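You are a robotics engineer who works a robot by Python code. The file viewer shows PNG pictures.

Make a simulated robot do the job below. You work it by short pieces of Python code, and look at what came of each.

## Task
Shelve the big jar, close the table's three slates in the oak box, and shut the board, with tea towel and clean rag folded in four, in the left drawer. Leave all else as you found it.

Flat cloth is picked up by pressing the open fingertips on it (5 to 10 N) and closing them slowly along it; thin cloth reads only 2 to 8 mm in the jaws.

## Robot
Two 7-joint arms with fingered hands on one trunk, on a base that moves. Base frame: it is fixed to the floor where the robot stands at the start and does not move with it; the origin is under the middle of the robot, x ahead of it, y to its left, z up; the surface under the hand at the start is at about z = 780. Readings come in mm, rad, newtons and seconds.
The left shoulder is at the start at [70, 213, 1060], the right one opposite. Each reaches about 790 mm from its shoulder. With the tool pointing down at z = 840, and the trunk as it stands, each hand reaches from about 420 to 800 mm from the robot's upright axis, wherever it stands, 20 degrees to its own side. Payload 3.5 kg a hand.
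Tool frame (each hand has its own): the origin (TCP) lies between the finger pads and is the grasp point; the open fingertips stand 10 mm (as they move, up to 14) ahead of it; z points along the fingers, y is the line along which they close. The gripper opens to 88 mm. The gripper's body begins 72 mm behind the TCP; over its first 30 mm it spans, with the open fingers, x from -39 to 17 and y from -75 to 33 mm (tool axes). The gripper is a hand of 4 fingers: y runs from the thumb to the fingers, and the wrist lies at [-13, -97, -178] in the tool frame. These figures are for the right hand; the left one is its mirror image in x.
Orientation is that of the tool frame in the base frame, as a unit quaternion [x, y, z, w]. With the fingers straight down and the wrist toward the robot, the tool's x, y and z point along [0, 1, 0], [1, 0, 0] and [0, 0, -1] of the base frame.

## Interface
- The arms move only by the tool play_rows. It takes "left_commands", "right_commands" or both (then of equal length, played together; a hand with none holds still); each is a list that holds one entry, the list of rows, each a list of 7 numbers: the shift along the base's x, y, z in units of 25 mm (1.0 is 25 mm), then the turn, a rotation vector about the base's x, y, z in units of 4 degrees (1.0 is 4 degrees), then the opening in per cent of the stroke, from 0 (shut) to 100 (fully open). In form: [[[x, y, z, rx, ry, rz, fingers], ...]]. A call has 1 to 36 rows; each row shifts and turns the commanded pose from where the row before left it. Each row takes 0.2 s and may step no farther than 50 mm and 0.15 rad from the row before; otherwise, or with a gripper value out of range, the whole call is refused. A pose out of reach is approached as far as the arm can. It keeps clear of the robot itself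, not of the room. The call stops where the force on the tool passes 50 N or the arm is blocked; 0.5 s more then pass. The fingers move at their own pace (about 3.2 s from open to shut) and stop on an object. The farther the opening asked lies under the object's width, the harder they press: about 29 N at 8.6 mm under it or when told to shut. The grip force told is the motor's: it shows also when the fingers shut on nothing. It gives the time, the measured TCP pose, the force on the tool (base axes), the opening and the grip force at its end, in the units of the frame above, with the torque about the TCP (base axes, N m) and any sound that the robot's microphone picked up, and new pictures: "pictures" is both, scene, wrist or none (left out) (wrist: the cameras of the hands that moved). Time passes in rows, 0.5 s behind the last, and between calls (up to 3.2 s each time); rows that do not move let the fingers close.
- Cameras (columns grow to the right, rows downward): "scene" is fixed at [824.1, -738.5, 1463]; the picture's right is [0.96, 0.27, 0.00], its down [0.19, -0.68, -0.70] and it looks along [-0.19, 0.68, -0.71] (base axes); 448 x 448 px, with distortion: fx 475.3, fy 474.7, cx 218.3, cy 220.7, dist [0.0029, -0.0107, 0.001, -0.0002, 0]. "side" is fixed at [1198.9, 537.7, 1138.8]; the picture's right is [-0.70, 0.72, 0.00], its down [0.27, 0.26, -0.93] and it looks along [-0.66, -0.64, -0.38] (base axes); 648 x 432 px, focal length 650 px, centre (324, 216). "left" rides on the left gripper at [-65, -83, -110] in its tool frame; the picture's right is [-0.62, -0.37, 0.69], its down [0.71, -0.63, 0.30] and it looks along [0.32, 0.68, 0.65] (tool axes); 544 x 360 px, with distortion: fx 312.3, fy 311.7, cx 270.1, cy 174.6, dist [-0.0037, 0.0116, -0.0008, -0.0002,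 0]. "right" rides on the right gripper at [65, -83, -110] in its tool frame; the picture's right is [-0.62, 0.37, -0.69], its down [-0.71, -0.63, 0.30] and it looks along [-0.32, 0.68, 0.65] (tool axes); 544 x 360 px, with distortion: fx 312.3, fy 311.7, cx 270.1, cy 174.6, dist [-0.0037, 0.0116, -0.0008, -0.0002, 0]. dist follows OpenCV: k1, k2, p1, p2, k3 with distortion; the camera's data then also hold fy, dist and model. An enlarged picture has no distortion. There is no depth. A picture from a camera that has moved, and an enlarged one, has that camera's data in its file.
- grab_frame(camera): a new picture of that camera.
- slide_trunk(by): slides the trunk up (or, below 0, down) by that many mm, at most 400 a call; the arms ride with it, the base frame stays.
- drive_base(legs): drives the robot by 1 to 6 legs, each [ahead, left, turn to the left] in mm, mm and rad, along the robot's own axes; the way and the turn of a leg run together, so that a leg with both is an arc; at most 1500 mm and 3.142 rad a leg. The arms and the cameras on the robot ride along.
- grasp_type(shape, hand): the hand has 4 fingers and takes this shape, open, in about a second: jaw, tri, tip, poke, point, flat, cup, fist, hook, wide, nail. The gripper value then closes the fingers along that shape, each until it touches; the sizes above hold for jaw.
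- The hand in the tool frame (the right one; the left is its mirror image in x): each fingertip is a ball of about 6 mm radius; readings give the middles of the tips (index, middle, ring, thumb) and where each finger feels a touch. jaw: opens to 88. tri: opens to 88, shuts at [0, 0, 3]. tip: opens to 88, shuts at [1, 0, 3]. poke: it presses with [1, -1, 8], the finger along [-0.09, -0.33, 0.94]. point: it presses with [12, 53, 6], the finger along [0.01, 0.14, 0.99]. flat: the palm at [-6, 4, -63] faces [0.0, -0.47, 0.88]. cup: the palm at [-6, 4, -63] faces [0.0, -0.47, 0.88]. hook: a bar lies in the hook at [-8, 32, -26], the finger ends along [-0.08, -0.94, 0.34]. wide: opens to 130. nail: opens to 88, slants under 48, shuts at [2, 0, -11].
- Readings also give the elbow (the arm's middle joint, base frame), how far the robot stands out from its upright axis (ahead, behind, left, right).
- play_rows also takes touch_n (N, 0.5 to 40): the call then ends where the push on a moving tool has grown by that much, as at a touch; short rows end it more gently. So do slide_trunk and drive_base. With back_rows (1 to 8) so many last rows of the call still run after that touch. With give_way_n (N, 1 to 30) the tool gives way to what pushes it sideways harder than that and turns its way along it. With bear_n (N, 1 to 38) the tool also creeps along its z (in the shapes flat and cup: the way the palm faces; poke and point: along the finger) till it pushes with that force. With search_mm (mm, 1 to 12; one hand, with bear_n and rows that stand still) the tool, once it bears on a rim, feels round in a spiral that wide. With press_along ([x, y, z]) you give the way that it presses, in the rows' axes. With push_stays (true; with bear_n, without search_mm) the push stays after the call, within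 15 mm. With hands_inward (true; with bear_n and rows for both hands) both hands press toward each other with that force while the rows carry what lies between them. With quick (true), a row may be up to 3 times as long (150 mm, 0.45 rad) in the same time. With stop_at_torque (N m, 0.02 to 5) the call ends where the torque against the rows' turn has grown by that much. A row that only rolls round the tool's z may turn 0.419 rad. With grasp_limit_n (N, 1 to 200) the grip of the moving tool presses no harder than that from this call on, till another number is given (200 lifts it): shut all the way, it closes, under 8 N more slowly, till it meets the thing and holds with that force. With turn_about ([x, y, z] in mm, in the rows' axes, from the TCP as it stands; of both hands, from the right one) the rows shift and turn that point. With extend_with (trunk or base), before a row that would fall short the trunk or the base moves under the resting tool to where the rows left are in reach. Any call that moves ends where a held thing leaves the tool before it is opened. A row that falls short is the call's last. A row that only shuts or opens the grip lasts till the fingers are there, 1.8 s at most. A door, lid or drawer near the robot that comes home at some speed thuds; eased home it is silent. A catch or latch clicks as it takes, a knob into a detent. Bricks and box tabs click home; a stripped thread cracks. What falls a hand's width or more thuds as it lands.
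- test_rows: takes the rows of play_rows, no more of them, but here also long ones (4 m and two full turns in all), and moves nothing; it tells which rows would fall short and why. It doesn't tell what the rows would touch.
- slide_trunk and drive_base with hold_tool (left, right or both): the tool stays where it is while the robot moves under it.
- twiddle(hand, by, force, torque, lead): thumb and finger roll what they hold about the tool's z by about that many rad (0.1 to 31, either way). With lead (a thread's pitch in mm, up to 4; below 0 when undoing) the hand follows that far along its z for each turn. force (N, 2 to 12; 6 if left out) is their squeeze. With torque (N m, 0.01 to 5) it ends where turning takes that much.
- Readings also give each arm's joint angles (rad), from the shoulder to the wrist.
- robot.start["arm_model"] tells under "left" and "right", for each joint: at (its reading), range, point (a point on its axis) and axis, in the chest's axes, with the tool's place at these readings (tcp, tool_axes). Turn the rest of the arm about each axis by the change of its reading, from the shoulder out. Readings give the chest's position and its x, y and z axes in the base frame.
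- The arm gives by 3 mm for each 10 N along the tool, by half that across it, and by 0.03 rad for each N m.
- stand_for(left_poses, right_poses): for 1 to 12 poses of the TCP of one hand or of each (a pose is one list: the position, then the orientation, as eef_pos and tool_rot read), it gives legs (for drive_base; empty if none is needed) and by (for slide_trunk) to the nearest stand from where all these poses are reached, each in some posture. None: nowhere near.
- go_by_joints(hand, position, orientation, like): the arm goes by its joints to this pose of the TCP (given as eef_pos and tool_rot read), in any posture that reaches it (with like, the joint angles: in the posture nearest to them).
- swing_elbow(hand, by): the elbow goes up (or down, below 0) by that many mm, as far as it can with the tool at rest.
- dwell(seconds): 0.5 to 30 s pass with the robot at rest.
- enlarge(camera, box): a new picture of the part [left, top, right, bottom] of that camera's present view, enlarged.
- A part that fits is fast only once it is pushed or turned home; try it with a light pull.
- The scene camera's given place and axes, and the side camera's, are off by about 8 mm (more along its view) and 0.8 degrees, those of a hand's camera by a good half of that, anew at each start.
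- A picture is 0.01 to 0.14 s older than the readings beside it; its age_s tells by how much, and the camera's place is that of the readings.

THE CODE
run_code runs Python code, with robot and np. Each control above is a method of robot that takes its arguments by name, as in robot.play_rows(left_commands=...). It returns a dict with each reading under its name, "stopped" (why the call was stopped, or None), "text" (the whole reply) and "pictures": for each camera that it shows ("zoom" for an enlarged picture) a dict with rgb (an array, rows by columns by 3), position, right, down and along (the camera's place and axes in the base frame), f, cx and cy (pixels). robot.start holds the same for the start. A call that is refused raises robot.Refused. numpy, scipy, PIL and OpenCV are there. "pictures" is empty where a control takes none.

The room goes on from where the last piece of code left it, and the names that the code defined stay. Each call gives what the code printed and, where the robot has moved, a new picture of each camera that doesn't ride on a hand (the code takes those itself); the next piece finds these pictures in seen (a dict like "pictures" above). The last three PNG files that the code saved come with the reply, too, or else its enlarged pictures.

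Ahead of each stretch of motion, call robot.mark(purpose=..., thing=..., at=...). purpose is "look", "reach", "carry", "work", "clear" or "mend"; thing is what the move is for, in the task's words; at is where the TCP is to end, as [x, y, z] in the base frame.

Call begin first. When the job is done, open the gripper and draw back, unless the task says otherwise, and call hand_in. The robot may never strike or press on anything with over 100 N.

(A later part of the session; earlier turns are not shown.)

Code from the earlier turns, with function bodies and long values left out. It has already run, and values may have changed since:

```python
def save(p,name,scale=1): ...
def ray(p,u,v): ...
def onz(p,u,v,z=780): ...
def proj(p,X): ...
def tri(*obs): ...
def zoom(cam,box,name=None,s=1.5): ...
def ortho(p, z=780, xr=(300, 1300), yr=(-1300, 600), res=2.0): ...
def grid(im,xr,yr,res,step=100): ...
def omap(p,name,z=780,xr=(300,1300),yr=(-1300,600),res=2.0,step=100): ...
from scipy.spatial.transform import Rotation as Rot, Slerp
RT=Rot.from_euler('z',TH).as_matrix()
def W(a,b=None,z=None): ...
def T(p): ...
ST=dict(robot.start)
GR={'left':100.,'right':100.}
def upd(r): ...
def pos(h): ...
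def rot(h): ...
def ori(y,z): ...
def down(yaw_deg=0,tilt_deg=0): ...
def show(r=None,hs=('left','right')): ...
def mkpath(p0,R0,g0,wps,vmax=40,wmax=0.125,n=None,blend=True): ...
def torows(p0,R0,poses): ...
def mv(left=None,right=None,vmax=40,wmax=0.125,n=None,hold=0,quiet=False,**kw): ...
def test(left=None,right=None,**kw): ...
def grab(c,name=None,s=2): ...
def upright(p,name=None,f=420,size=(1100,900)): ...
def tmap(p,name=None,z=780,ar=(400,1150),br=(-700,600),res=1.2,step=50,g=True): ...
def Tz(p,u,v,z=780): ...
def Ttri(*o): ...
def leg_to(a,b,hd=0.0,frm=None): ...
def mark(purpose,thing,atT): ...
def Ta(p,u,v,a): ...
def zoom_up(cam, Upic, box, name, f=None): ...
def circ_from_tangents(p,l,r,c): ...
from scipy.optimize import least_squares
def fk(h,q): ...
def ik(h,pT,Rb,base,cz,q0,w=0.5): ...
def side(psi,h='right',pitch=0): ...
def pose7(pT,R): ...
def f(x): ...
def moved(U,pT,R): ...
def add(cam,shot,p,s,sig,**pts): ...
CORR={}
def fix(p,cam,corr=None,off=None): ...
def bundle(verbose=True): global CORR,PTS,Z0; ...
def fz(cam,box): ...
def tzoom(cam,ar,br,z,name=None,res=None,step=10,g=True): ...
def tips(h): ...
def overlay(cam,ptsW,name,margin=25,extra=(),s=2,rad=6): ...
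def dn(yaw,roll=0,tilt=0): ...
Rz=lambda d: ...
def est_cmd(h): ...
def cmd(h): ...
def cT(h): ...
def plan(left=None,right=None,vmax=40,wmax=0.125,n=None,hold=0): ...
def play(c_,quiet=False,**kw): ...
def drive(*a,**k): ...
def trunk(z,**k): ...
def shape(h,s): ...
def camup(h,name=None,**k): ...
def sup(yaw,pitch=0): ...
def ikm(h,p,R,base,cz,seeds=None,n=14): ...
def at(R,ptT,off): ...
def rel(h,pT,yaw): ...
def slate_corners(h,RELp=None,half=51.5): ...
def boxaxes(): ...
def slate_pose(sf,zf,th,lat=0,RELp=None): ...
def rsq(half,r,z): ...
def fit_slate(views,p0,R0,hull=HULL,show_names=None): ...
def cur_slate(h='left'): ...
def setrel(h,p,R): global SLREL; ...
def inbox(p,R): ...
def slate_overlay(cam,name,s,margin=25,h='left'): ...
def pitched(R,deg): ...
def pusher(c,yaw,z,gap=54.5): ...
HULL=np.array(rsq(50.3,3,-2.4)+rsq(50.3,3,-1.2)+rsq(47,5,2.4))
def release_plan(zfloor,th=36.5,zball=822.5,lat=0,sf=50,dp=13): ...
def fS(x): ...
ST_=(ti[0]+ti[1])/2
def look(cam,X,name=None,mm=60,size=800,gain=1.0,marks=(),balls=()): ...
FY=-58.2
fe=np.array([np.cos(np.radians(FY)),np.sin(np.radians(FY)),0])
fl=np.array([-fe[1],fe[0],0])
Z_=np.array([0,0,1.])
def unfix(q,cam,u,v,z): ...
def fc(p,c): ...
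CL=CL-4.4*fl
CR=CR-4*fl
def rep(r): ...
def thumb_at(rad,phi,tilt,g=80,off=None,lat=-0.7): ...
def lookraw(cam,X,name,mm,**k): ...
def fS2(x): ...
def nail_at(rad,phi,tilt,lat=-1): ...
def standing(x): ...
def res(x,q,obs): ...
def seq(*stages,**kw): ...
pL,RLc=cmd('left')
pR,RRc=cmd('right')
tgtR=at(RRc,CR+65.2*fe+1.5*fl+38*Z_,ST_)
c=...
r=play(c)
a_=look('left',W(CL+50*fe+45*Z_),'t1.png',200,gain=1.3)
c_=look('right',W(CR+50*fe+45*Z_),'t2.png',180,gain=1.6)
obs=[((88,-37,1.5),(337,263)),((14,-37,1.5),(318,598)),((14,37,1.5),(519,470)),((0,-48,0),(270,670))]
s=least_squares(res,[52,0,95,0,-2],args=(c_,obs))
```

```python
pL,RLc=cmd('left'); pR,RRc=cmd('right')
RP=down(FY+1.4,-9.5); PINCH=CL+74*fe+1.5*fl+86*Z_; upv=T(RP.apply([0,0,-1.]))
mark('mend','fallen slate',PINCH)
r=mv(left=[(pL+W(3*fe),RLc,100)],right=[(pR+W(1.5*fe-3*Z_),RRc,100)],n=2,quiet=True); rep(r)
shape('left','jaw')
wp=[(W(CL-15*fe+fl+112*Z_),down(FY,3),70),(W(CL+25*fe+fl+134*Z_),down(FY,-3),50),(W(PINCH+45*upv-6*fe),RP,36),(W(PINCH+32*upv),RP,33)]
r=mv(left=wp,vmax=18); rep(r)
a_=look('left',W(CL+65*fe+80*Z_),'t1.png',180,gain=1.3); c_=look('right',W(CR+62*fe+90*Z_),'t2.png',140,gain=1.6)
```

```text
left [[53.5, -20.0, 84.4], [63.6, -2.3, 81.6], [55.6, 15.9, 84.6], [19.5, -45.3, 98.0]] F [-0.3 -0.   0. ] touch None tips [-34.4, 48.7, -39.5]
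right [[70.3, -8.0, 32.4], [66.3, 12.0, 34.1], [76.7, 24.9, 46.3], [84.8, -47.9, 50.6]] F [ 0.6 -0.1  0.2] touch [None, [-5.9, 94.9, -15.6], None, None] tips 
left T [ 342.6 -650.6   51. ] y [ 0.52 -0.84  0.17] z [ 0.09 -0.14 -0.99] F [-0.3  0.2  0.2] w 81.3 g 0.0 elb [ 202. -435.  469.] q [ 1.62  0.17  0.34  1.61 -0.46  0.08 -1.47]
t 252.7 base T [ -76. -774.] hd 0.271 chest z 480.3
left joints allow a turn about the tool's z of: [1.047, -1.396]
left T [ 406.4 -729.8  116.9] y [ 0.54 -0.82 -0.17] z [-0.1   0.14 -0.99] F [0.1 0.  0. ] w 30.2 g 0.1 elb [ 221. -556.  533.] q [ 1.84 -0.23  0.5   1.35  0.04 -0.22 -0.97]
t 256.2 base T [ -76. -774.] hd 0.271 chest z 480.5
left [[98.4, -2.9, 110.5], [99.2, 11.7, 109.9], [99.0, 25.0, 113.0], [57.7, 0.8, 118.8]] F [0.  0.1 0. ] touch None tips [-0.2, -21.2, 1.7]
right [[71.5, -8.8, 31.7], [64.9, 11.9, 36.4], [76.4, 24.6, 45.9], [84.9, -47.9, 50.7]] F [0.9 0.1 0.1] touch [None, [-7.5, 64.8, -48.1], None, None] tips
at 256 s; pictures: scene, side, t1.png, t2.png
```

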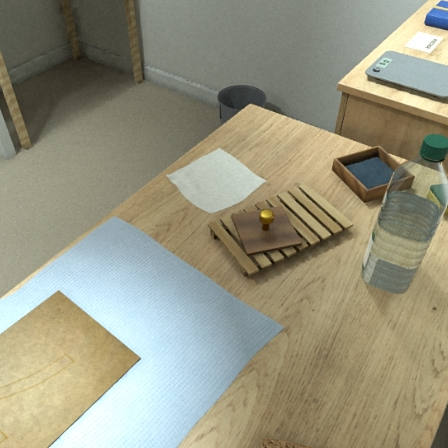

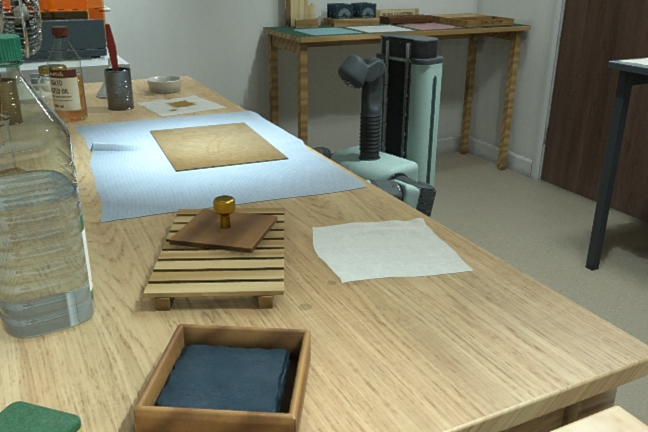

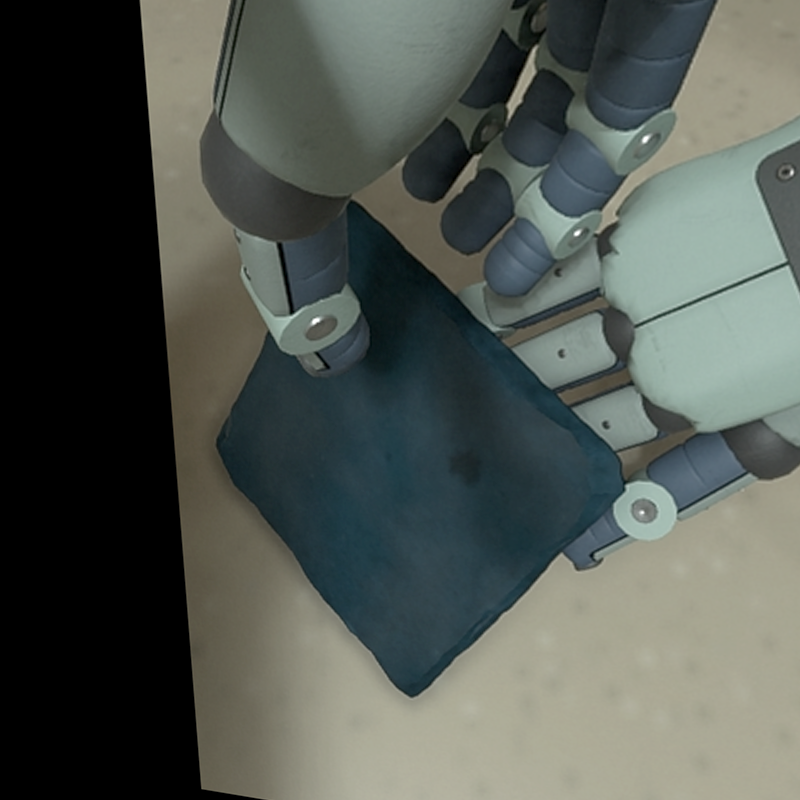

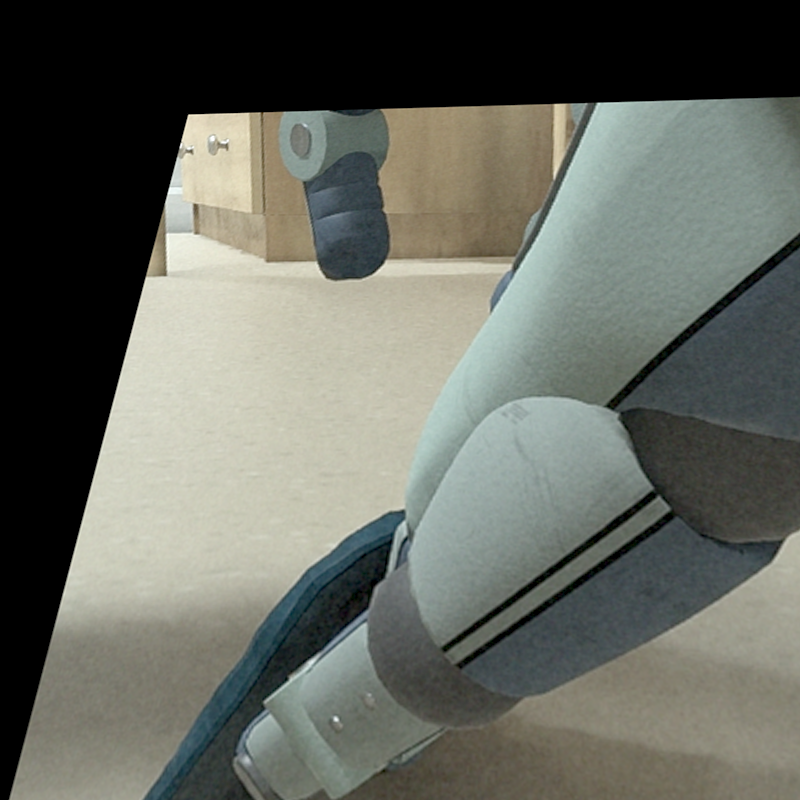

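```python
print(HULL.min(0),HULL.max(0),len(HULL))
def slateR(ang,yaw=0):  # x: down-slope, z: smooth normal
    e_=Rot.from_euler('z',yaw,degrees=True).apply(fe); a=np.radians(ang)
    x=-e_*np.cos(a)-Z_*np.sin(a); z=-e_*np.sin(a)+Z_*np.cos(a)
    return Rot.from_matrix(RT@np.stack([x,np.cross(z,x),z],1))
ptsL=[(228,470),(270,525),(320,598),(395,682),(430,684),(480,640),(545,570),(605,510),(610,447),(560,402),(500,340),(440,280),(375,220),(258,358),(228,412)]
ptsR=[(150,795),(200,712),(255,635),(310,568)]
p_,R_s=fit_slate([(a_,1,ptsL),(c_,1,[])],W(CL+55*fe+35*Z_),slateR(42))
def srep(p_,R_s,c=CL):
    M=RT.T@R_s.as_matrix(); print('centre',fc(T(p_),c),'slope',np.degrees(np.arcsin(-M[2,0])).round(1),'x',fc(M[:,0]*10,0),'z',fc(M[:,2]*10,0))
    print([fc(T(p_+R_s.apply([sx*51.5,sy*51.5,-2.4])),c).tolist() for sx,sy in[(1,1),(1,-1),(-1,-1),(-1,1)]])
srep(p_,R_s)
print('contact (right frame)',fc(T(pos('right')+rot('right').apply([-7.5,64.8,-48.1])),CR))
for u,v in[(412,697),(217,445)]: print(fc(Tz(a_,u,v,1),CL))
d_=look('right',W(CR+45*fe+25*Z_),'t2.png',170,gain=1.6)
raw=grab('left'); U_=upright(fix(raw,'left'),'t1.png',f=600,size=(1300,1100))
```

```text
[-50.3 -50.3  -2.4] [50.3 50.3  2.4] 60
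rms 0.53
centre [59.7  4.7 41.2] slope 53.8 x [-5.9 -0.2 -8.1] z [-8.1 -0.4  5.9]
[[33.5, -47.7, -2.3], [29.0, 55.2, -1.3], [89.8, 57.2, 81.8], [94.3, -45.7, 80.9]]
contact (right frame) [79.9 -5.4 68.9]
[ 34.  -46.5   1. ]
[30.  54.7  1. ]
at 256 s; pictures: t2.png, t1.png
```

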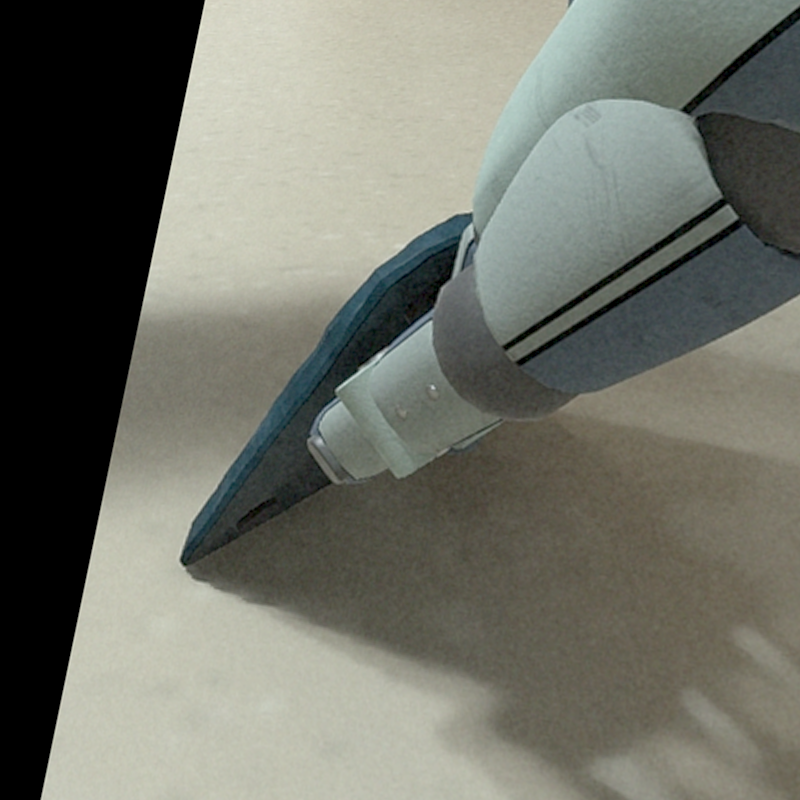

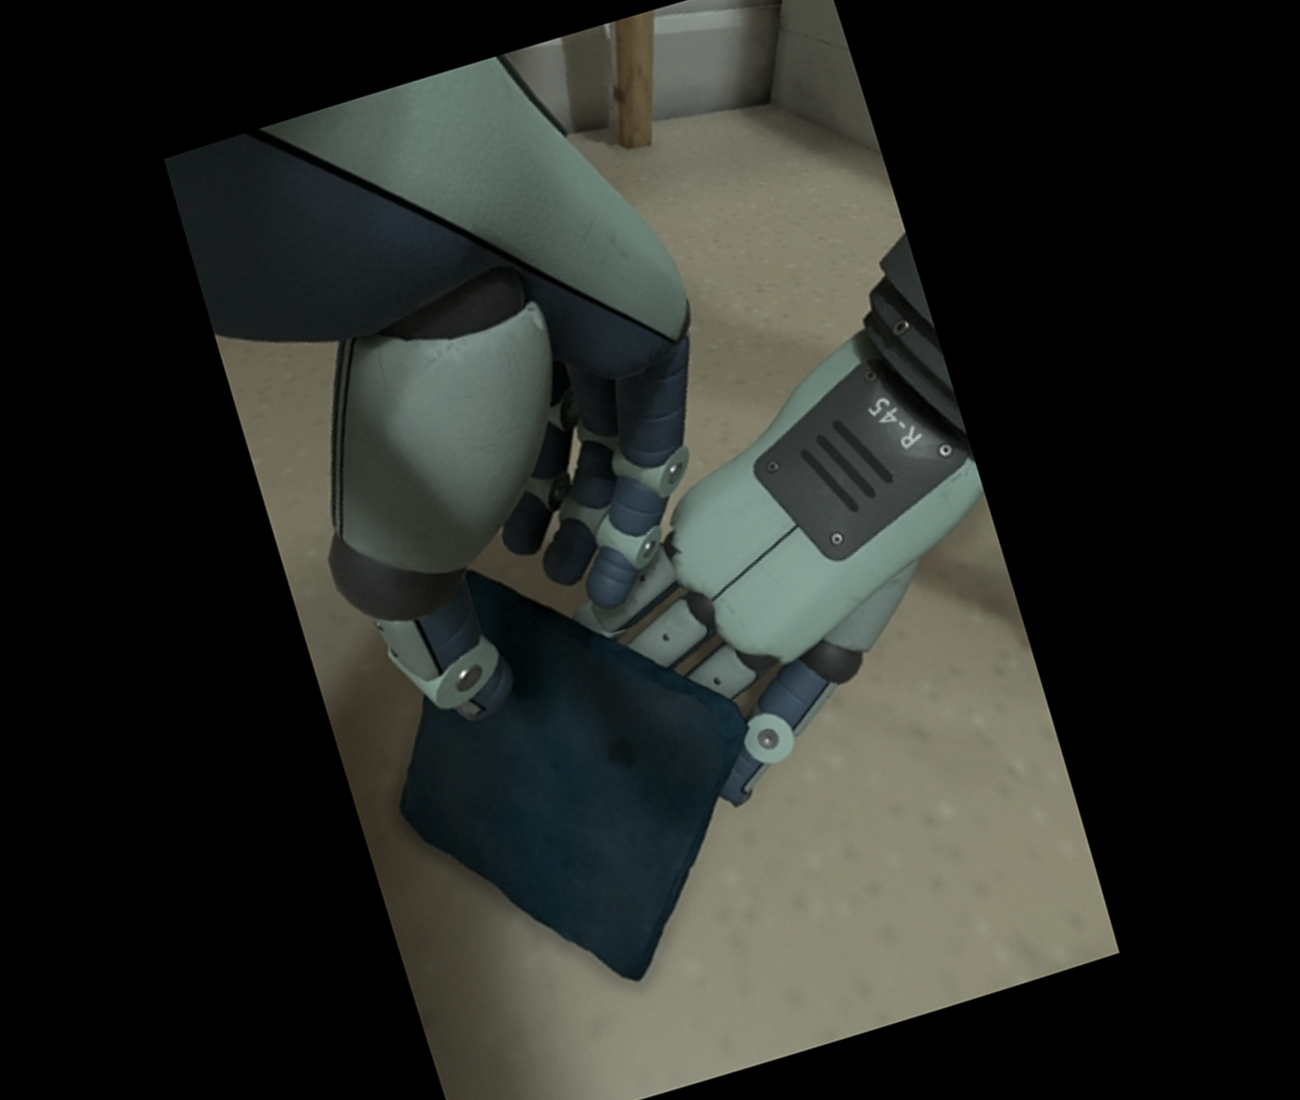

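```python
tl=tips('left'); tr=tips('right')
q_=look('left',(tl[3]+tl[1])/2,'t1.png',90,gain=1.6,balls=tl)
q2=look('right',tl[3],'t2.png',70,gain=1.6,balls=tl)
print(ST['left_fingertips'],CORR['left'])
```

```text
[[-4.9, 20.2, 3.0], [9.7, 21.5, 3.4], [23.0, 21.1, 0.2], [-0.2, -21.2, 1.7]] [ 1.08  3.31  9.45 -0.01 -0.    0.  ]
at 256 s; pictures: t1.png, t2.png
```

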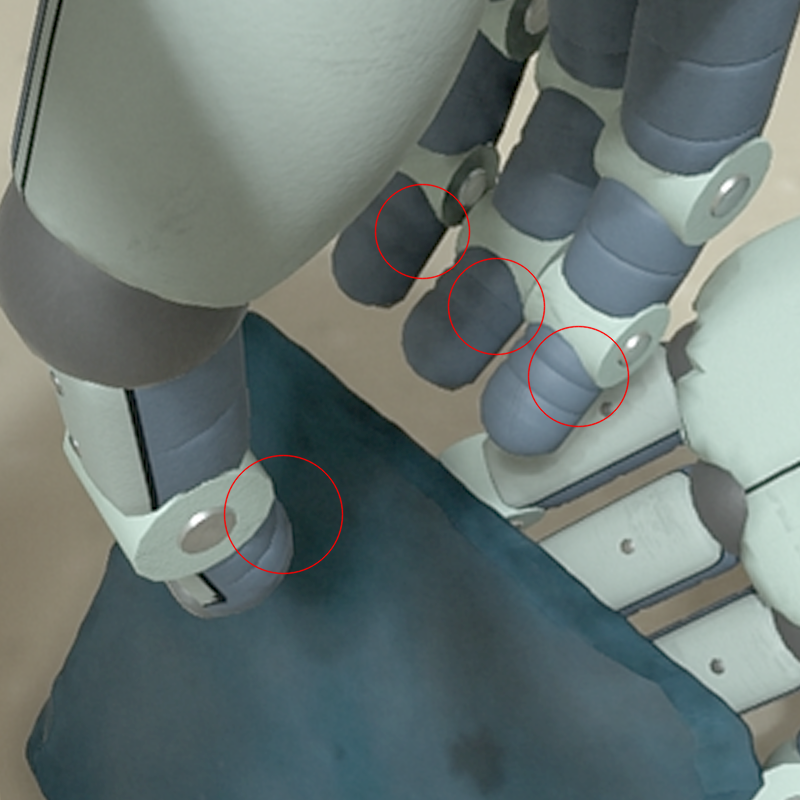

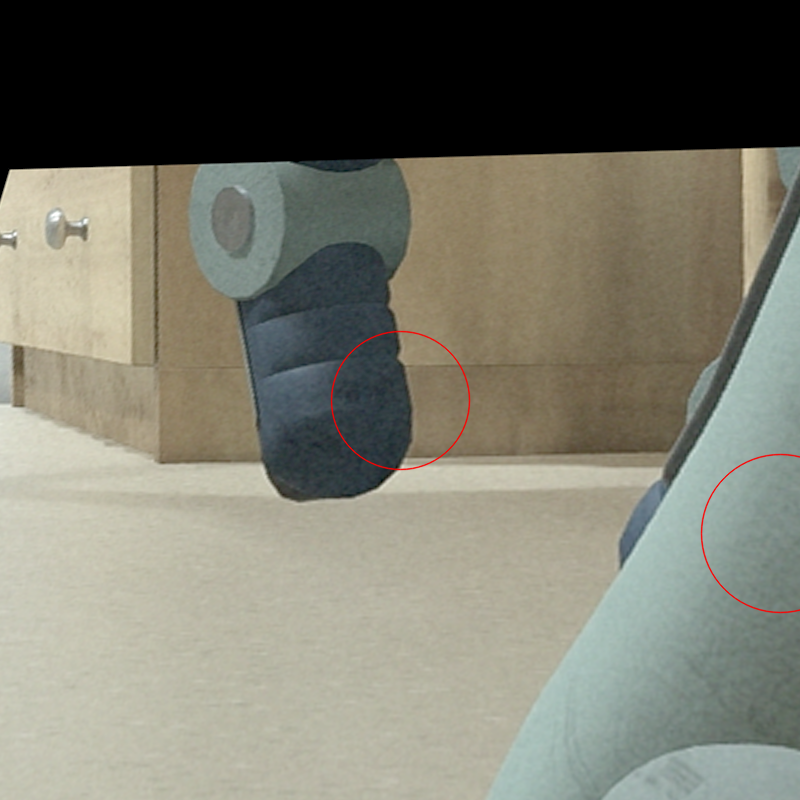

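```python
DEL=7.5*fe-1.3*fl
SP=p_+W(DEL); SR=R_s   # slate in the left hand's told frame
def inslate(X): return SR.inv().apply(np.array(X)-SP).round(1)
def onplane(q,u,v,off):
    o=q['position']; d=onz(q,u,v,-200)-o; n_=R_s.apply([0,0,1]); k=((p_+n_*off-o)@n_)/(d@n_); return o+k*d+W(DEL)
print('slate y axis',fc(T(SR.apply([0,10,0])),0))
for nm,uv,offs in[('ring PIP +fl end',(442,458),(-8,-14)),('ring prox edge',(560,400),(-8,-16)),('ring knuckle',(690,300),(-8,-18)),('hand edge',(760,225),(-8,-20)),('mid knuckle',(718,505),(-5,-12))]:
    print(nm,[inslate(onplane(q_,*uv,o)).tolist() for o in offs])
offRL=W(CL-CR+np.array(9.5*fe+0.5*fl+2.5*Z_))
print('right tips',[inslate(t+offRL).tolist() for t in tr])
def pinchpose(dx,lat,yaw,back=0):
    "tool on the slate: dx from centre along down-slope, lat toward +fl; yaw turns the fingers toward the slate's middle"
    R=SR*Rot.from_euler('z',yaw,degrees=True)*Rot.from_matrix(np.array([[0,0,1],[-1,0,0],[0,-1,0]],float))
    return SP+SR.apply([dx,-lat,-0.3])-R.apply([0,0,back]),R
for yaw in (0,12,20):
    p,R=pinchpose(-33,29,yaw); M=RT.T@R.as_matrix(); print('yaw',yaw,fc(T(p),CL),fc(M[:,0]*10,0),fc(M[:,1]*10,0),fc(M[:,2]*10,0))
    print('  tips',[inslate(p+R.apply(t)).tolist() for t in ST['left_fingertips']])
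    print('  ',ik('left',T(p),R,(-76,-774,0.271),480,np.array(ST['left_joint angles'])),'cam',fc(T(p+R.apply([-65,-83,-110])),CL),'wrist',fc(T(p+R.apply([13,-97,-178])),CL))
R_=rot('right'); print('right wrist',fc(T(pos('right')+offRL+R_.apply([-13,-97,-178])),CL),'cam',fc(T(pos('right')+offRL+R_.apply([65,-83,-110])),CL),'palm',fc(T(pos('right')+offRL+R_.apply([-6,4,-63])),CL))
```

```text
slate y axis [  0.4 -10.   -0.1]
ring PIP +fl end [[-49.6, -9.8, -8.0], [-46.5, -12.5, -14.0]]
ring prox edge [[-67.8, 1.3, -8.0], [-64.6, -1.8, -16.0]]
ring knuckle [[-89.1, 9.5, -8.0], [-86.6, 6.2, -18.0]]
hand edge [[-101.5, 12.1, -8.0], [-99.5, 8.3, -20.0]]
mid knuckle [[-70.7, 27.4, -5.0], [-68.0, 25.9, -12.0]]
right tips [[-2.3, 12.3, -14.8], [-2.5, -8.7, -7.5], [-17.3, -21.0, -11.6], [-24.8, 51.8, -12.7]]
yaw 0 [85.7 32.9 67.9] [-0.4 10.   0.1] [ 8.1  0.4 -5.9] [-5.9 -0.2 -8.1]
  tips [[-30.0, -24.1, -20.5], [-29.6, -38.7, -21.8], [-32.8, -52.0, -21.4], [-31.3, -28.8, 20.9]]
   (array([ 1.45, -0.38,  0.89,  0.66,  0.95, -0.38, -1.58]), 42.3, array([ 219., -607.,  432.]), array([ 421., -706.,  278.])) cam [ 86.6 -33.3 205.1] wrist [112.   45.3 268.9]
yaw 12 [85.7 32.9 67.9] [-1.7  9.7 -1.6] [ 8.1  0.4 -5.9] [-5.7 -2.3 -7.9]
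  tips [[-31.1, -23.6, -20.5], [-27.7, -37.8, -21.8], [-28.0, -51.5, -21.4], [-31.4, -28.5, 20.9]]
   (array([ 1.51, -0.38,  0.55,  0.67,  0.56, -0.77, -1.16]), 48.6, array([ 222., -599.,  439.]), array([ 445., -676.,  276.])) cam [ 92.1  -8.8 214.3] wrist [106.5  81.9 263.9]
yaw 20 [85.7 32.9 67.9] [-2.4  9.3 -2.7] [ 8.1  0.4 -5.9] [-5.4 -3.6 -7.6]
  tips [[-31.9, -23.4, -20.5], [-26.5, -37.0, -21.8], [-24.9, -50.5, -21.4], [-31.5, -28.2, 20.9]]
   (array([ 1.23, -0.38, -0.03,  0.13, -0.47, -1.2 , -0.21]), 45.1, array([ 201., -590.,  362.]), array([ 466., -658.,  269.])) cam [ 94.    8.5 218. ] wrist [100.4 105.1 257.2]
right wrist [207.8 -88.5 220.1] cam [ 187.1 -138.6  130.8] palm [141.1 -32.   94.2]
at 256 s; pictures: none, as the robot has not moved
```

```python
def pinchpose(dx,lat,yaw,mis=0,back=0):
    R=SR*Rot.from_euler('z',yaw,degrees=True)*Rot.from_matrix(np.array([[0,0,1],[-1,0,0],[0,-1,0]],float))
    R=Rot.from_rotvec(SR.apply([0,1,0])*np.radians(mis))*R
    return SP+SR.apply([dx,-lat,-0.3])-R.apply([0,0,back]),R
q0=np.array(ST['left_joint angles'])
for mis in (0,8,14,20):
    for yaw in (-10,0,10,20):
        p,R=pinchpose(-33,29,yaw,mis); M=RT.T@R.as_matrix(); s=ik('left',T(p),R,(-76,-774,0.271),480,q0); s2=ik('left',T(p-R.apply([0,0,30])),R,(-76,-774,0.271),480,q0)
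        print(mis,yaw,'tilt',np.degrees(np.arcsin(M[2,1])).round(0),s[0],s[1],s2[1],s[3])
p,R=pinchpose(-33,29,5,0)
r=robot.test_rows(left_commands=[torows(*cmd('left'),mkpath(*cmd('left'),33,[(p,R,33)]))]); print(r['text'])
```

```text
0 -10 tilt -36.0 [ 0.97 -0.38  2.45  0.48  0.8   1.22 -2.98] 13.1 23.0 [ 422. -744.  270.]
0 0 tilt -36.0 [ 1.45 -0.38  0.89  0.66  0.95 -0.38 -1.58] 42.3 50.2 [ 421. -706.  278.]
0 10 tilt -36.0 [ 1.51 -0.38  0.6   0.68  0.64 -0.72 -1.24] 48.0 56.9 [ 440. -681.  277.]
0 20 tilt -36.0 [ 1.23 -0.38 -0.03  0.13 -0.47 -1.2  -0.21] 45.1 55.4 [ 466. -658.  269.]
8 -10 tilt -28.0 [ 1.13 -0.38  2.09  0.33  1.02  0.73 -2.61] 0.0 0.1 [ 419. -729.  270.]
8 0 tilt -28.0 [ 1.45 -0.38  0.8   0.64  0.78 -0.46 -1.5 ] 16.1 20.9 [ 430. -701.  274.]
8 10 tilt -28.0 [ 1.48 -0.38  0.54  0.63  0.47 -0.75 -1.17] 22.0 27.8 [ 449. -677.  271.]
8 20 tilt -28.0 [ 1.31 -0.38  0.13  0.3  -0.24 -1.08 -0.49] 23.3 30.0 [ 470. -654.  263.]
14 -10 tilt -22.0 [ 1.59 -0.38  0.6   0.94  0.49 -0.29 -1.25] 0.0 0.0 [ 407. -712.  268.]
14 0 tilt -22.0 [ 1.53 -0.38  0.55  0.77  0.43 -0.53 -1.19] 0.0 0.0 [ 433. -694.  269.]
14 10 tilt -22.0 [ 1.44 -0.38  0.49  0.57  0.34 -0.77 -1.11] 3.1 6.6 [ 454. -673.  266.]
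14 20 tilt -22.0 [ 1.28 -0.38  0.26  0.27 -0.08 -1.06 -0.7 ] 8.3 12.5 [ 470. -653.  259.]
20 -10 tilt -16.0 [ 1.68 -0.38  0.42  1.1   0.2  -0.2  -1.05] 0.0 0.0 [ 395. -694.  265.]
20 0 tilt -16.0 [ 1.62 -0.35  0.4   0.96  0.12 -0.42 -0.98] 0.0 0.0 [ 421. -677.  266.]
20 10 tilt -16.0 [ 1.51 -0.32  0.43  0.75  0.08 -0.66 -0.95] 0.0 0.0 [ 446. -659.  261.]
20 20 tilt -16.0 [ 1.31 -0.34  0.42  0.35  0.03 -0.98 -0.89] 0.0 0.1 [ 469. -640.  252.]
left hand would fall short: row 4, 5 (row 4: joint 2 at its end (1 is at the shoulder); short by 15.0 mm and 0.122 rad; no clear posture reaches the last pose from here; it does with the base 100.0 mm ahead and 0.0 to the left; it does with the tool turned by [-0.279, -0.401, -0.192] rad about the base axes; with extend_with the robot looks for a place from which the rows are in reach)
left fingertips at the last pose, as now bent (base frame): [[161.0, -840.0, 54.0], [175.0, -837.0, 52.0], [189.0, -834.0, 54.0], [158.0, -807.0, 79.0]]
at 256 s; pictures: scene, side
```

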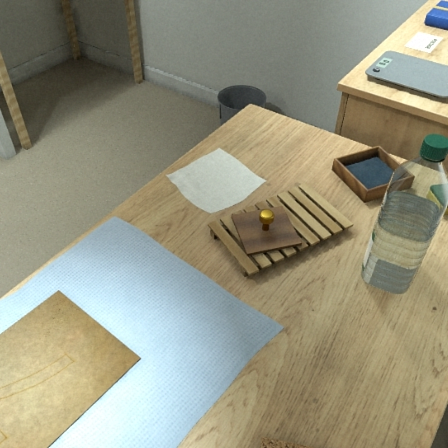

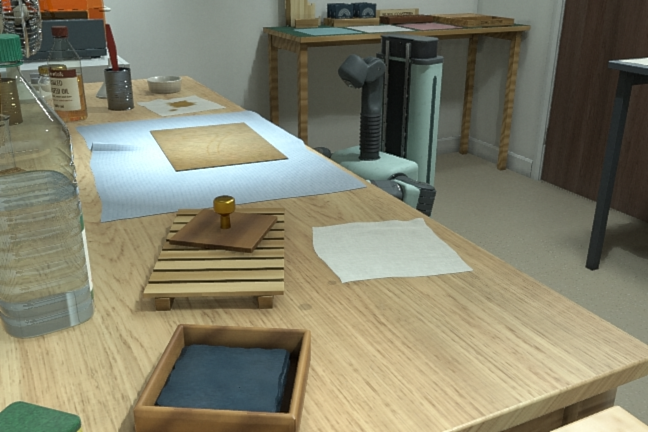

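```python
p1,R1p=pinchpose(-33,34,0,17); p0,_=pinchpose(-33,35,0,17,30)
print(fc(T(p1),CL),fc(T(p0),CL),[inslate(p1+R1p.apply(t)).tolist() for t in ST['left_fingertips']])
wp=[(W(CL+86*fe+33*fl+116*Z_),down(FY+2,-14),30),(p0,R1p,28),(p1,R1p,28)]
test(left=wp,vmax=10)
```

```text
[85.5 37.9 67.9] [95.3 39.1 96.3] [[-36.0, -29.1, -20.5], [-36.0, -43.7, -21.9], [-39.0, -57.0, -20.5], [-25.2, -33.8, 19.5]]
10 rows: every row is in reach
left fingertips at the last pose, as now bent (base frame): [[167.0, -842.0, 58.0], [181.0, -840.0, 58.0], [195.0, -837.0, 61.0], [162.0, -804.0, 73.0]]
at 256 s; pictures: scene, side
```

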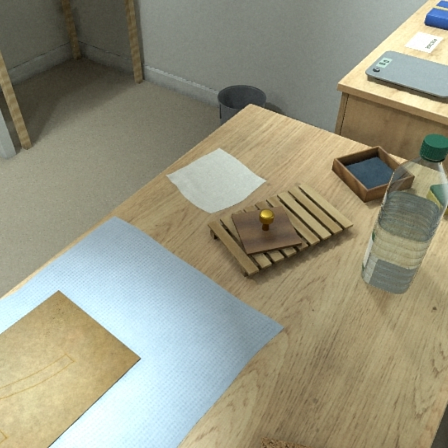

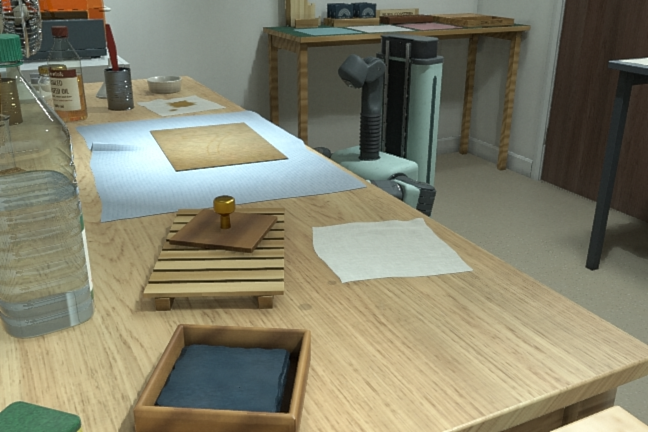

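```python
p0=p1+SR.apply([-27,-1,2.5])
wp=[(W(CL+88*fe+34*fl+115*Z_),down(FY+2,-14),33),(p0,R1p,33)]
mark('mend','fallen slate',T(p1))
r=mv(left=wp,vmax=10); rep(r)
print([inslate(t).tolist() for t in tips('left')])
a_=look('left',pos('left')+W(-15*Z_),'t1.png',130,gain=1.5); c_=look('right',W(CR+70*fe+70*Z_),'t2.png',140,gain=1.6)
```

```text
left joints allow a turn about the tool's z of: [0.175, -0.873]
left T [ 449.  -726.7   91.4] y [ 0.53 -0.78 -0.33] z [-0.18  0.28 -0.94] F [ 0.1 -0.1  0. ] w 30.2 g 0.1 elb [ 222. -603.  470.] q [ 1.63 -0.41  0.39  0.84  0.16 -0.57 -0.96]
t 258.5 base T [ -76. -774.] hd 0.271 chest z 480.5
left [[117.0, 35.2, 81.8], [117.5, 49.8, 81.1], [117.6, 63.1, 84.4], [78.2, 38.2, 96.8]] F [0.1 0.1 0. ] touch None tips [-0.2, -21.2, 1.7]
right [[70.3, -7.7, 33.4], [65.6, 10.9, 39.3], [76.6, 24.8, 45.7], [84.9, -47.7, 50.5]] F [ 0.6 -0.1 -0.2] touch [None, [-8.1, 69.8, -55.7], None, None] tips 
[[-62.8, -30.0, -17.4], [-62.8, -44.6, -18.8], [-65.7, -57.9, -17.5], [-52.0, -34.8, 22.6]]
at 258 s; pictures: scene, side, t1.png, t2.png
```

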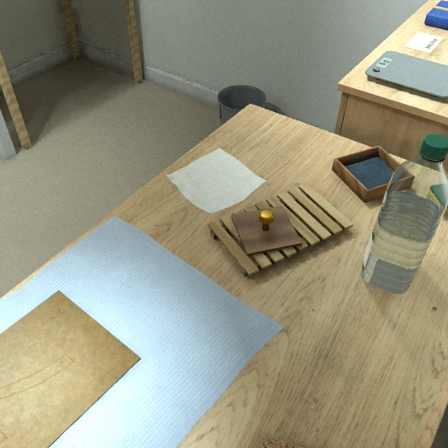

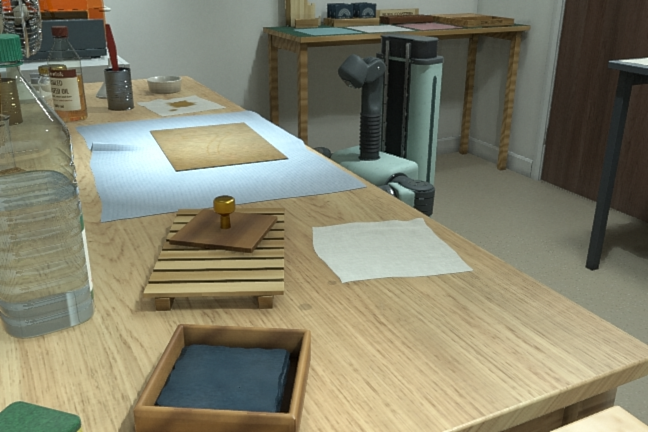

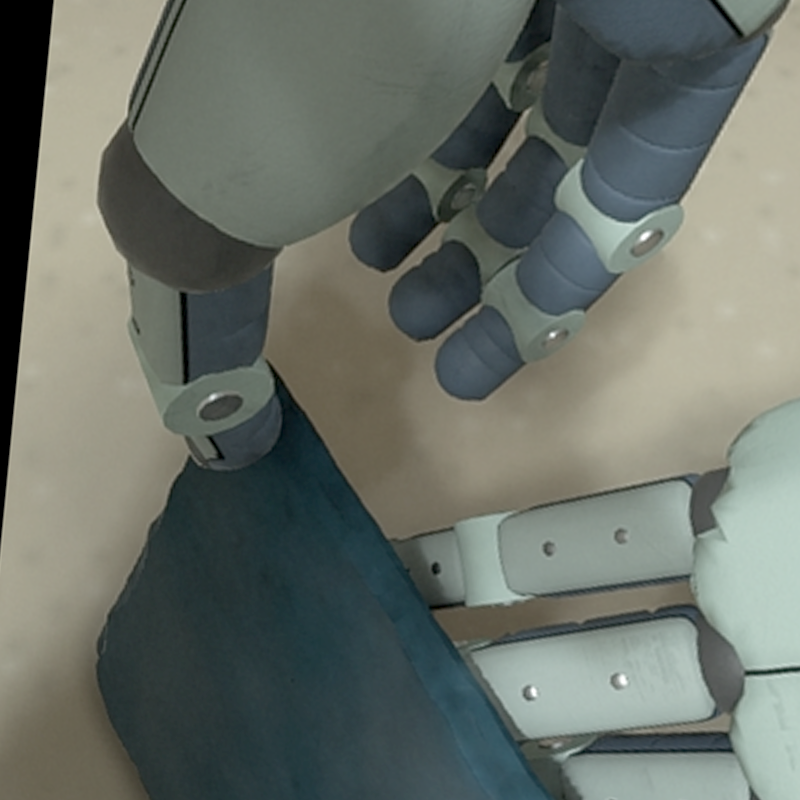

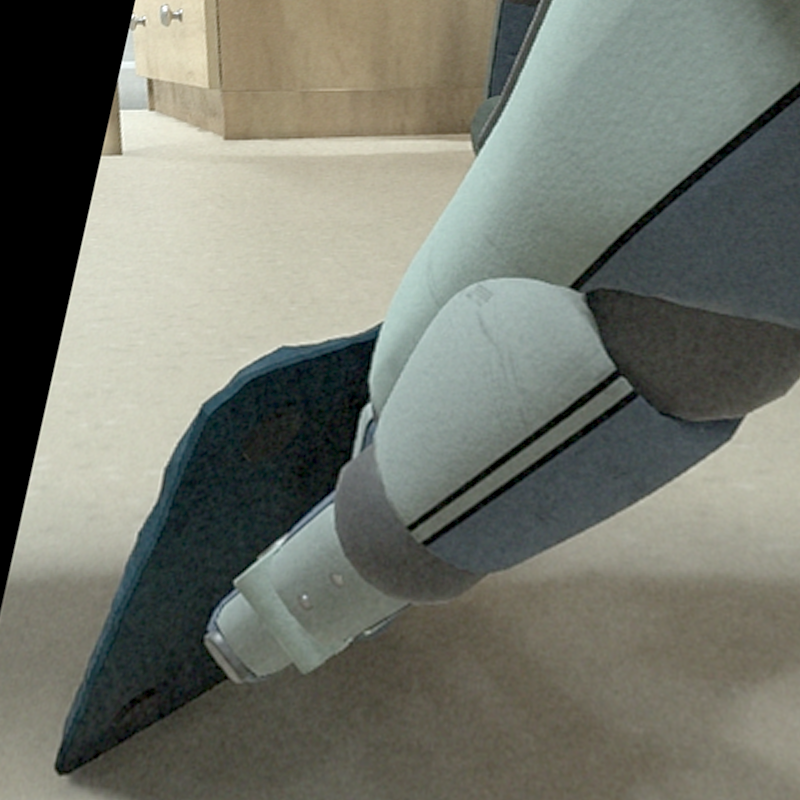

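```python
b_=look('left',W(CL+60*fe+45*Z_),'t1.png',190,gain=1.5)
ptsR=[(58,755),(85,670),(125,565),(165,470),(200,408),(255,360),(310,344),(370,327),(100,750),(200,695)]
for nm,vw in[('R',[(c_,1,ptsR)])]:
    pp,RR=fit_slate(vw,p_,R_s); srep(pp,RR,CR)
```

```text
rms 0.53
centre [50.2  3.3 43.3] slope 58.9 x [-5.2  0.1 -8.6] z [-8.6  0.2  5.2]
[[24.4, -48.0, -1.6], [26.8, 55.0, -2.4], [80.0, 54.5, 85.8], [77.6, -48.5, 86.6]]
at 258 s; pictures: t1.png
```

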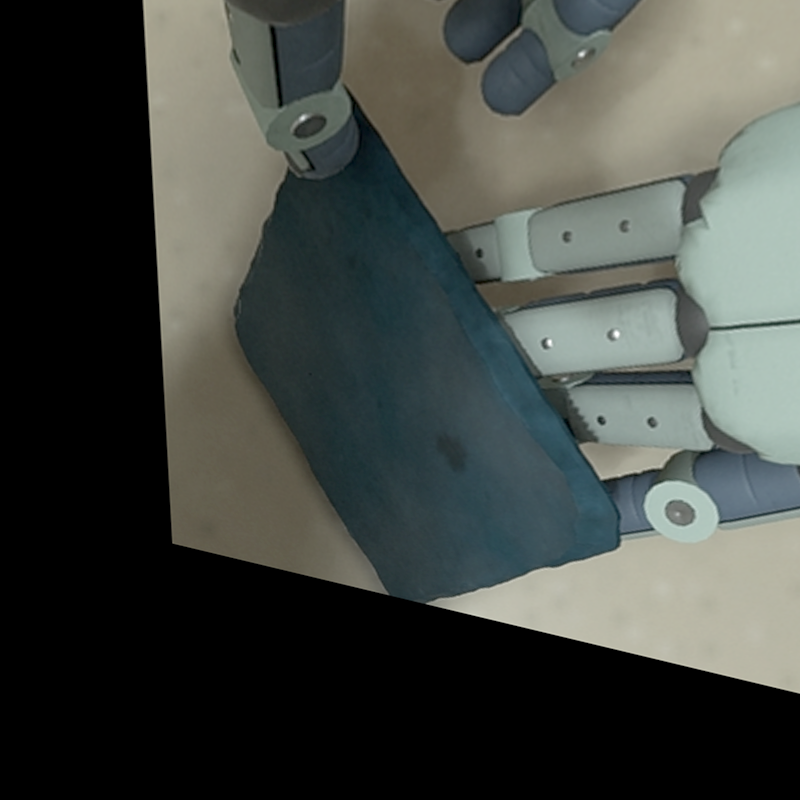

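```python
ptsL=[(240,342),(280,415),(330,495),(385,585),(470,590),(540,568),(605,550),(610,497),(570,425),(520,345),(470,275),(420,195),(365,110),(275,205),(243,285)]
p_,R_s=fit_slate([(b_,1,ptsL)],p_,RR); srep(p_,R_s)
Rl=rot('left'); DELt=np.array([-1.3,7.4,-1.2]); print(fc(T(Rl.apply(DELt)),0))
SP=p_+Rl.apply(DELt); SR=R_s
print([inslate(t).tolist() for t in tips('left')])
```

```text
rms 0.39
centre [54.4  4.4 43.9] slope 59.2 x [-5.1  0.1 -8.6] z [-8.6 -0.1  5.1]
[[30.1, -46.6, -2.2], [30.1, 56.4, -1.0], [82.9, 55.3, 87.5], [82.9, -47.6, 86.2]]
[ 7.4 -1.  -1.3]
[[-61.7, -32.3, -27.4], [-61.2, -46.9, -28.3], [-63.9, -60.2, -26.8], [-54.6, -35.4, 13.6]]
at 258 s; pictures: none, as the robot has not moved
```

```python
p1,R1p=pinchpose(-32,33,0,12); pm=p1+SR.apply([-20,-0.5,-1.5])
print([inslate(p1+R1p.apply(t)).tolist() for t in ST['left_fingertips']])
mark('mend','fallen slate',T(p1))
c=plan(left=[(pm,R1p,33),(p1,R1p,33)],vmax=8)
c['left_commands'][0]+=[[0,0,0,0,0,0,0]]*2
r=play(c,grasp_limit_n=14); rep(r); print(ST['left_fingertips'])
a_=look('left',pos('left')+W(-25*Z_),'t1.png',170,gain=1.5); c_=look('right',W(CR+70*fe+60*Z_),'t2.png',160,gain=1.6)
```

```text
[[-33.3, -28.1, -20.7], [-33.1, -42.7, -22.0], [-36.2, -56.0, -21.0], [-25.9, -32.8, 20.1]]
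left joints allow a turn about the tool's z of: [0.349, -1.047]
left T [ 435.6 -711.    70. ] y [ 0.5  -0.8  -0.33] z [-0.16  0.29 -0.94] F [-0.1 -0.8  0.5] w 4.8 g 14.3 elb [ 223. -592.  469.] q [ 1.63 -0.37  0.36  0.93  0.12 -0.49 -1.  ]
t 262.2 base T [ -76. -774.] hd 0.271 chest z 480.5
left [[83.6, 31.7, 63.6], [86.5, 45.3, 65.5], [81.4, 59.2, 69.1], [71.7, 35.7, 70.8]] F [ 0.6 -0.5  0.5] touch [[-5.3, 4.1, 1.7], [9.1, 5.6, 0.0], None, [-0.1, -1.8, 2.8]] tips [-0.5, -6.5, 1.4]
right [[70.2, -7.8, 33.6], [68.4, 11.8, 32.0], [76.4, 24.6, 45.9], [84.9, -47.9, 50.7]] F [ 0.1 -0.3  0.2] touch None tips 
[[-4.6, 7.1, 4.2], [9.0, 9.3, 1.7], [22.9, 3.4, 0.1], [-0.5, -6.5, 1.4]]
at 262 s; pictures: scene, side, t1.png, t2.png
```

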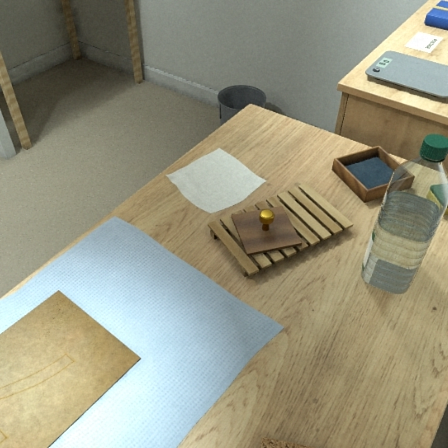

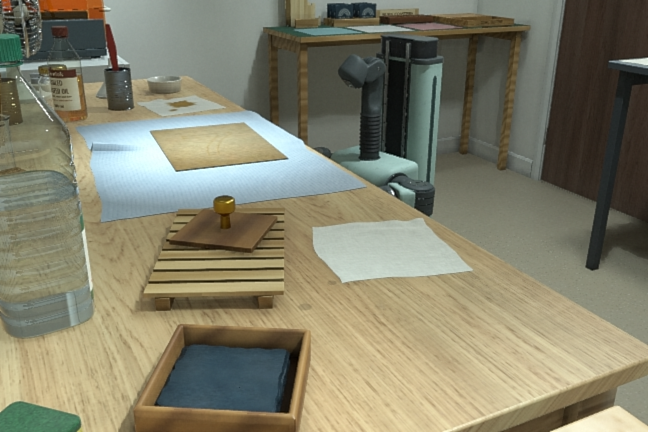

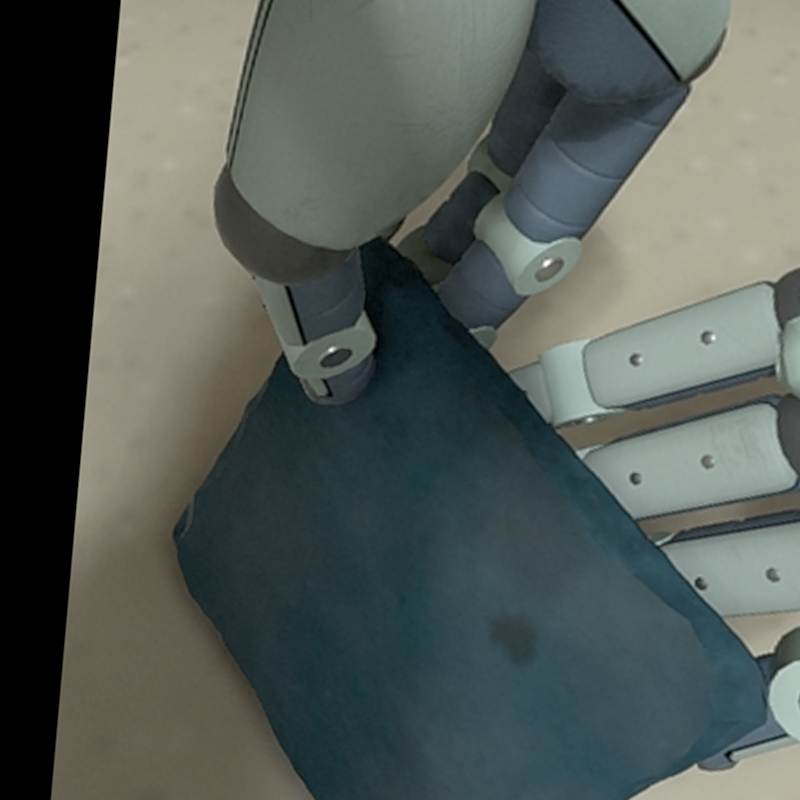

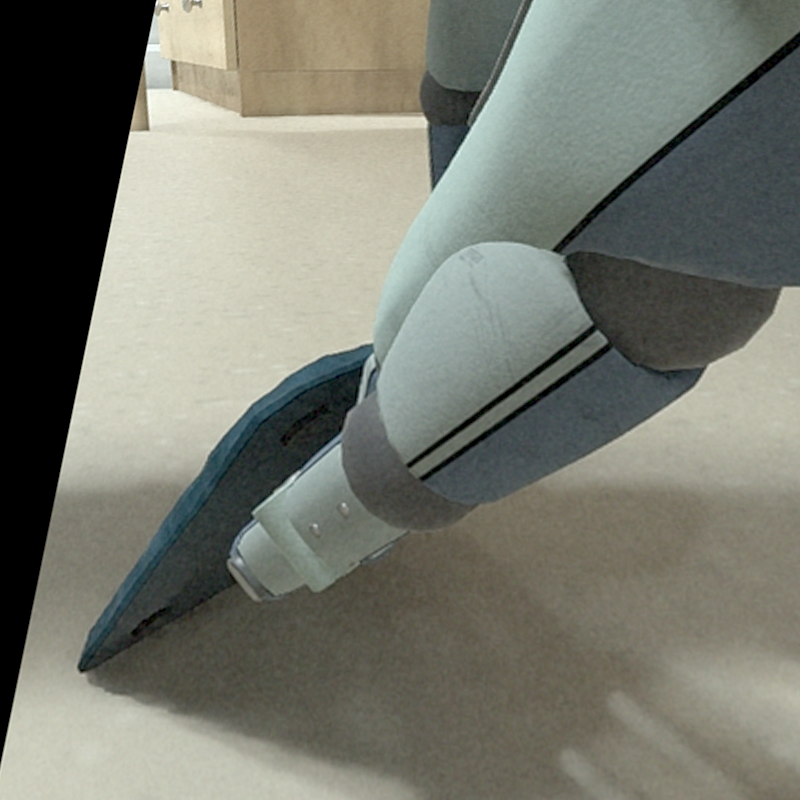

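```python
pL,RLc=cmd('left'); t0=fc(T(pL),CL); print(t0)
rad=84.5; sB=t0[0]-np.sqrt(rad**2-t0[2]**2); a0=np.degrees(np.arcsin(t0[2]/rad)); print(sB,a0)
def arcp(ang,tilt,g=0,lat=t0[1],rr=rad): return (W(CL+(sB+rr*np.cos(np.radians(ang)))*fe+lat*fl+rr*np.sin(np.radians(ang))*Z_),down(FY,tilt),g)
wpL=[arcp(66,-14,rr=rad+0.5),arcp(78,-7,rr=rad+0.5),arcp(90,0,rr=rad)]
pR,RRc=cmd('right')
wpR=[(pR+W(25*fe-10*fl+5*Z_),RRc,100),(W(325,-865,105),down(96,0),100)]
mark('mend','fallen slate',T(wpL[-1][0]))
r=mv(left=wpL,right=wpR,n=9); rep(r); print(ST['left_fingertips'])
a_=look('left',pos('left')+W(-35*Z_-25*fl),'t1.png',190,gain=1.5); c_=look('right',W(CR+35*fe+55*Z_),'t2.png',170,gain=1.6)
```

```text
[78.5 36.  70.2]
31.46586346067359 56.177837868669805
left joints allow a turn about the tool's z of: [1.047, -1.92] | right joints allow a turn about the tool's z of: [1.222, -0.873]
left T [ 410.6 -670.6   85.8] y [ 0.53 -0.85 -0.  ] z [-0.  0. -1.] F [ 0.5 -0.5  2.5] w 4.2 g 13.6 elb [ 218. -489.  500.] q [ 1.73 -0.01  0.43  1.38 -0.19 -0.13 -1.2 ]
right T [ 324.8 -864.3  105.9] y [-0.11  0.99  0.01] z [ 0.01  0.01 -1.  ] F [ 0.4 -0.3 -0.4] w 0.0 g 0.0 elb [  237. -1179.   426.] q [ 1.2   1.18  1.48  2.    0.7  -0.09 -2.26]
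t 264.5 base T [ -76. -774.] hd 0.271 chest z 479.4
left [[36.9, 31.7, 81.6], [39.6, 47.2, 83.8], [34.1, 59.2, 85.7], [24.3, 35.7, 84.4]] F [0.6 0.2 2.5] touch [[-5.0, 3.3, 2.8], [7.1, 5.8, 1.2], None, [0.4, -1.6, 2.1]] tips [-0.5, -6.5, 1.4]
right [[70.7, -108.6, 123.2], [71.6, -87.8, 119.9], [83.0, -74.0, 127.4], [88.3, -144.7, 145.3]] F [ 0.5  0.2 -0.4] touch None tips 
[[-4.6, 6.1, 4.2], [10.9, 8.9, 2.0], [22.9, 3.4, 0.1], [-0.5, -6.5, 1.4]]
at 264 s; pictures: scene, side, t1.png, t2.png
```

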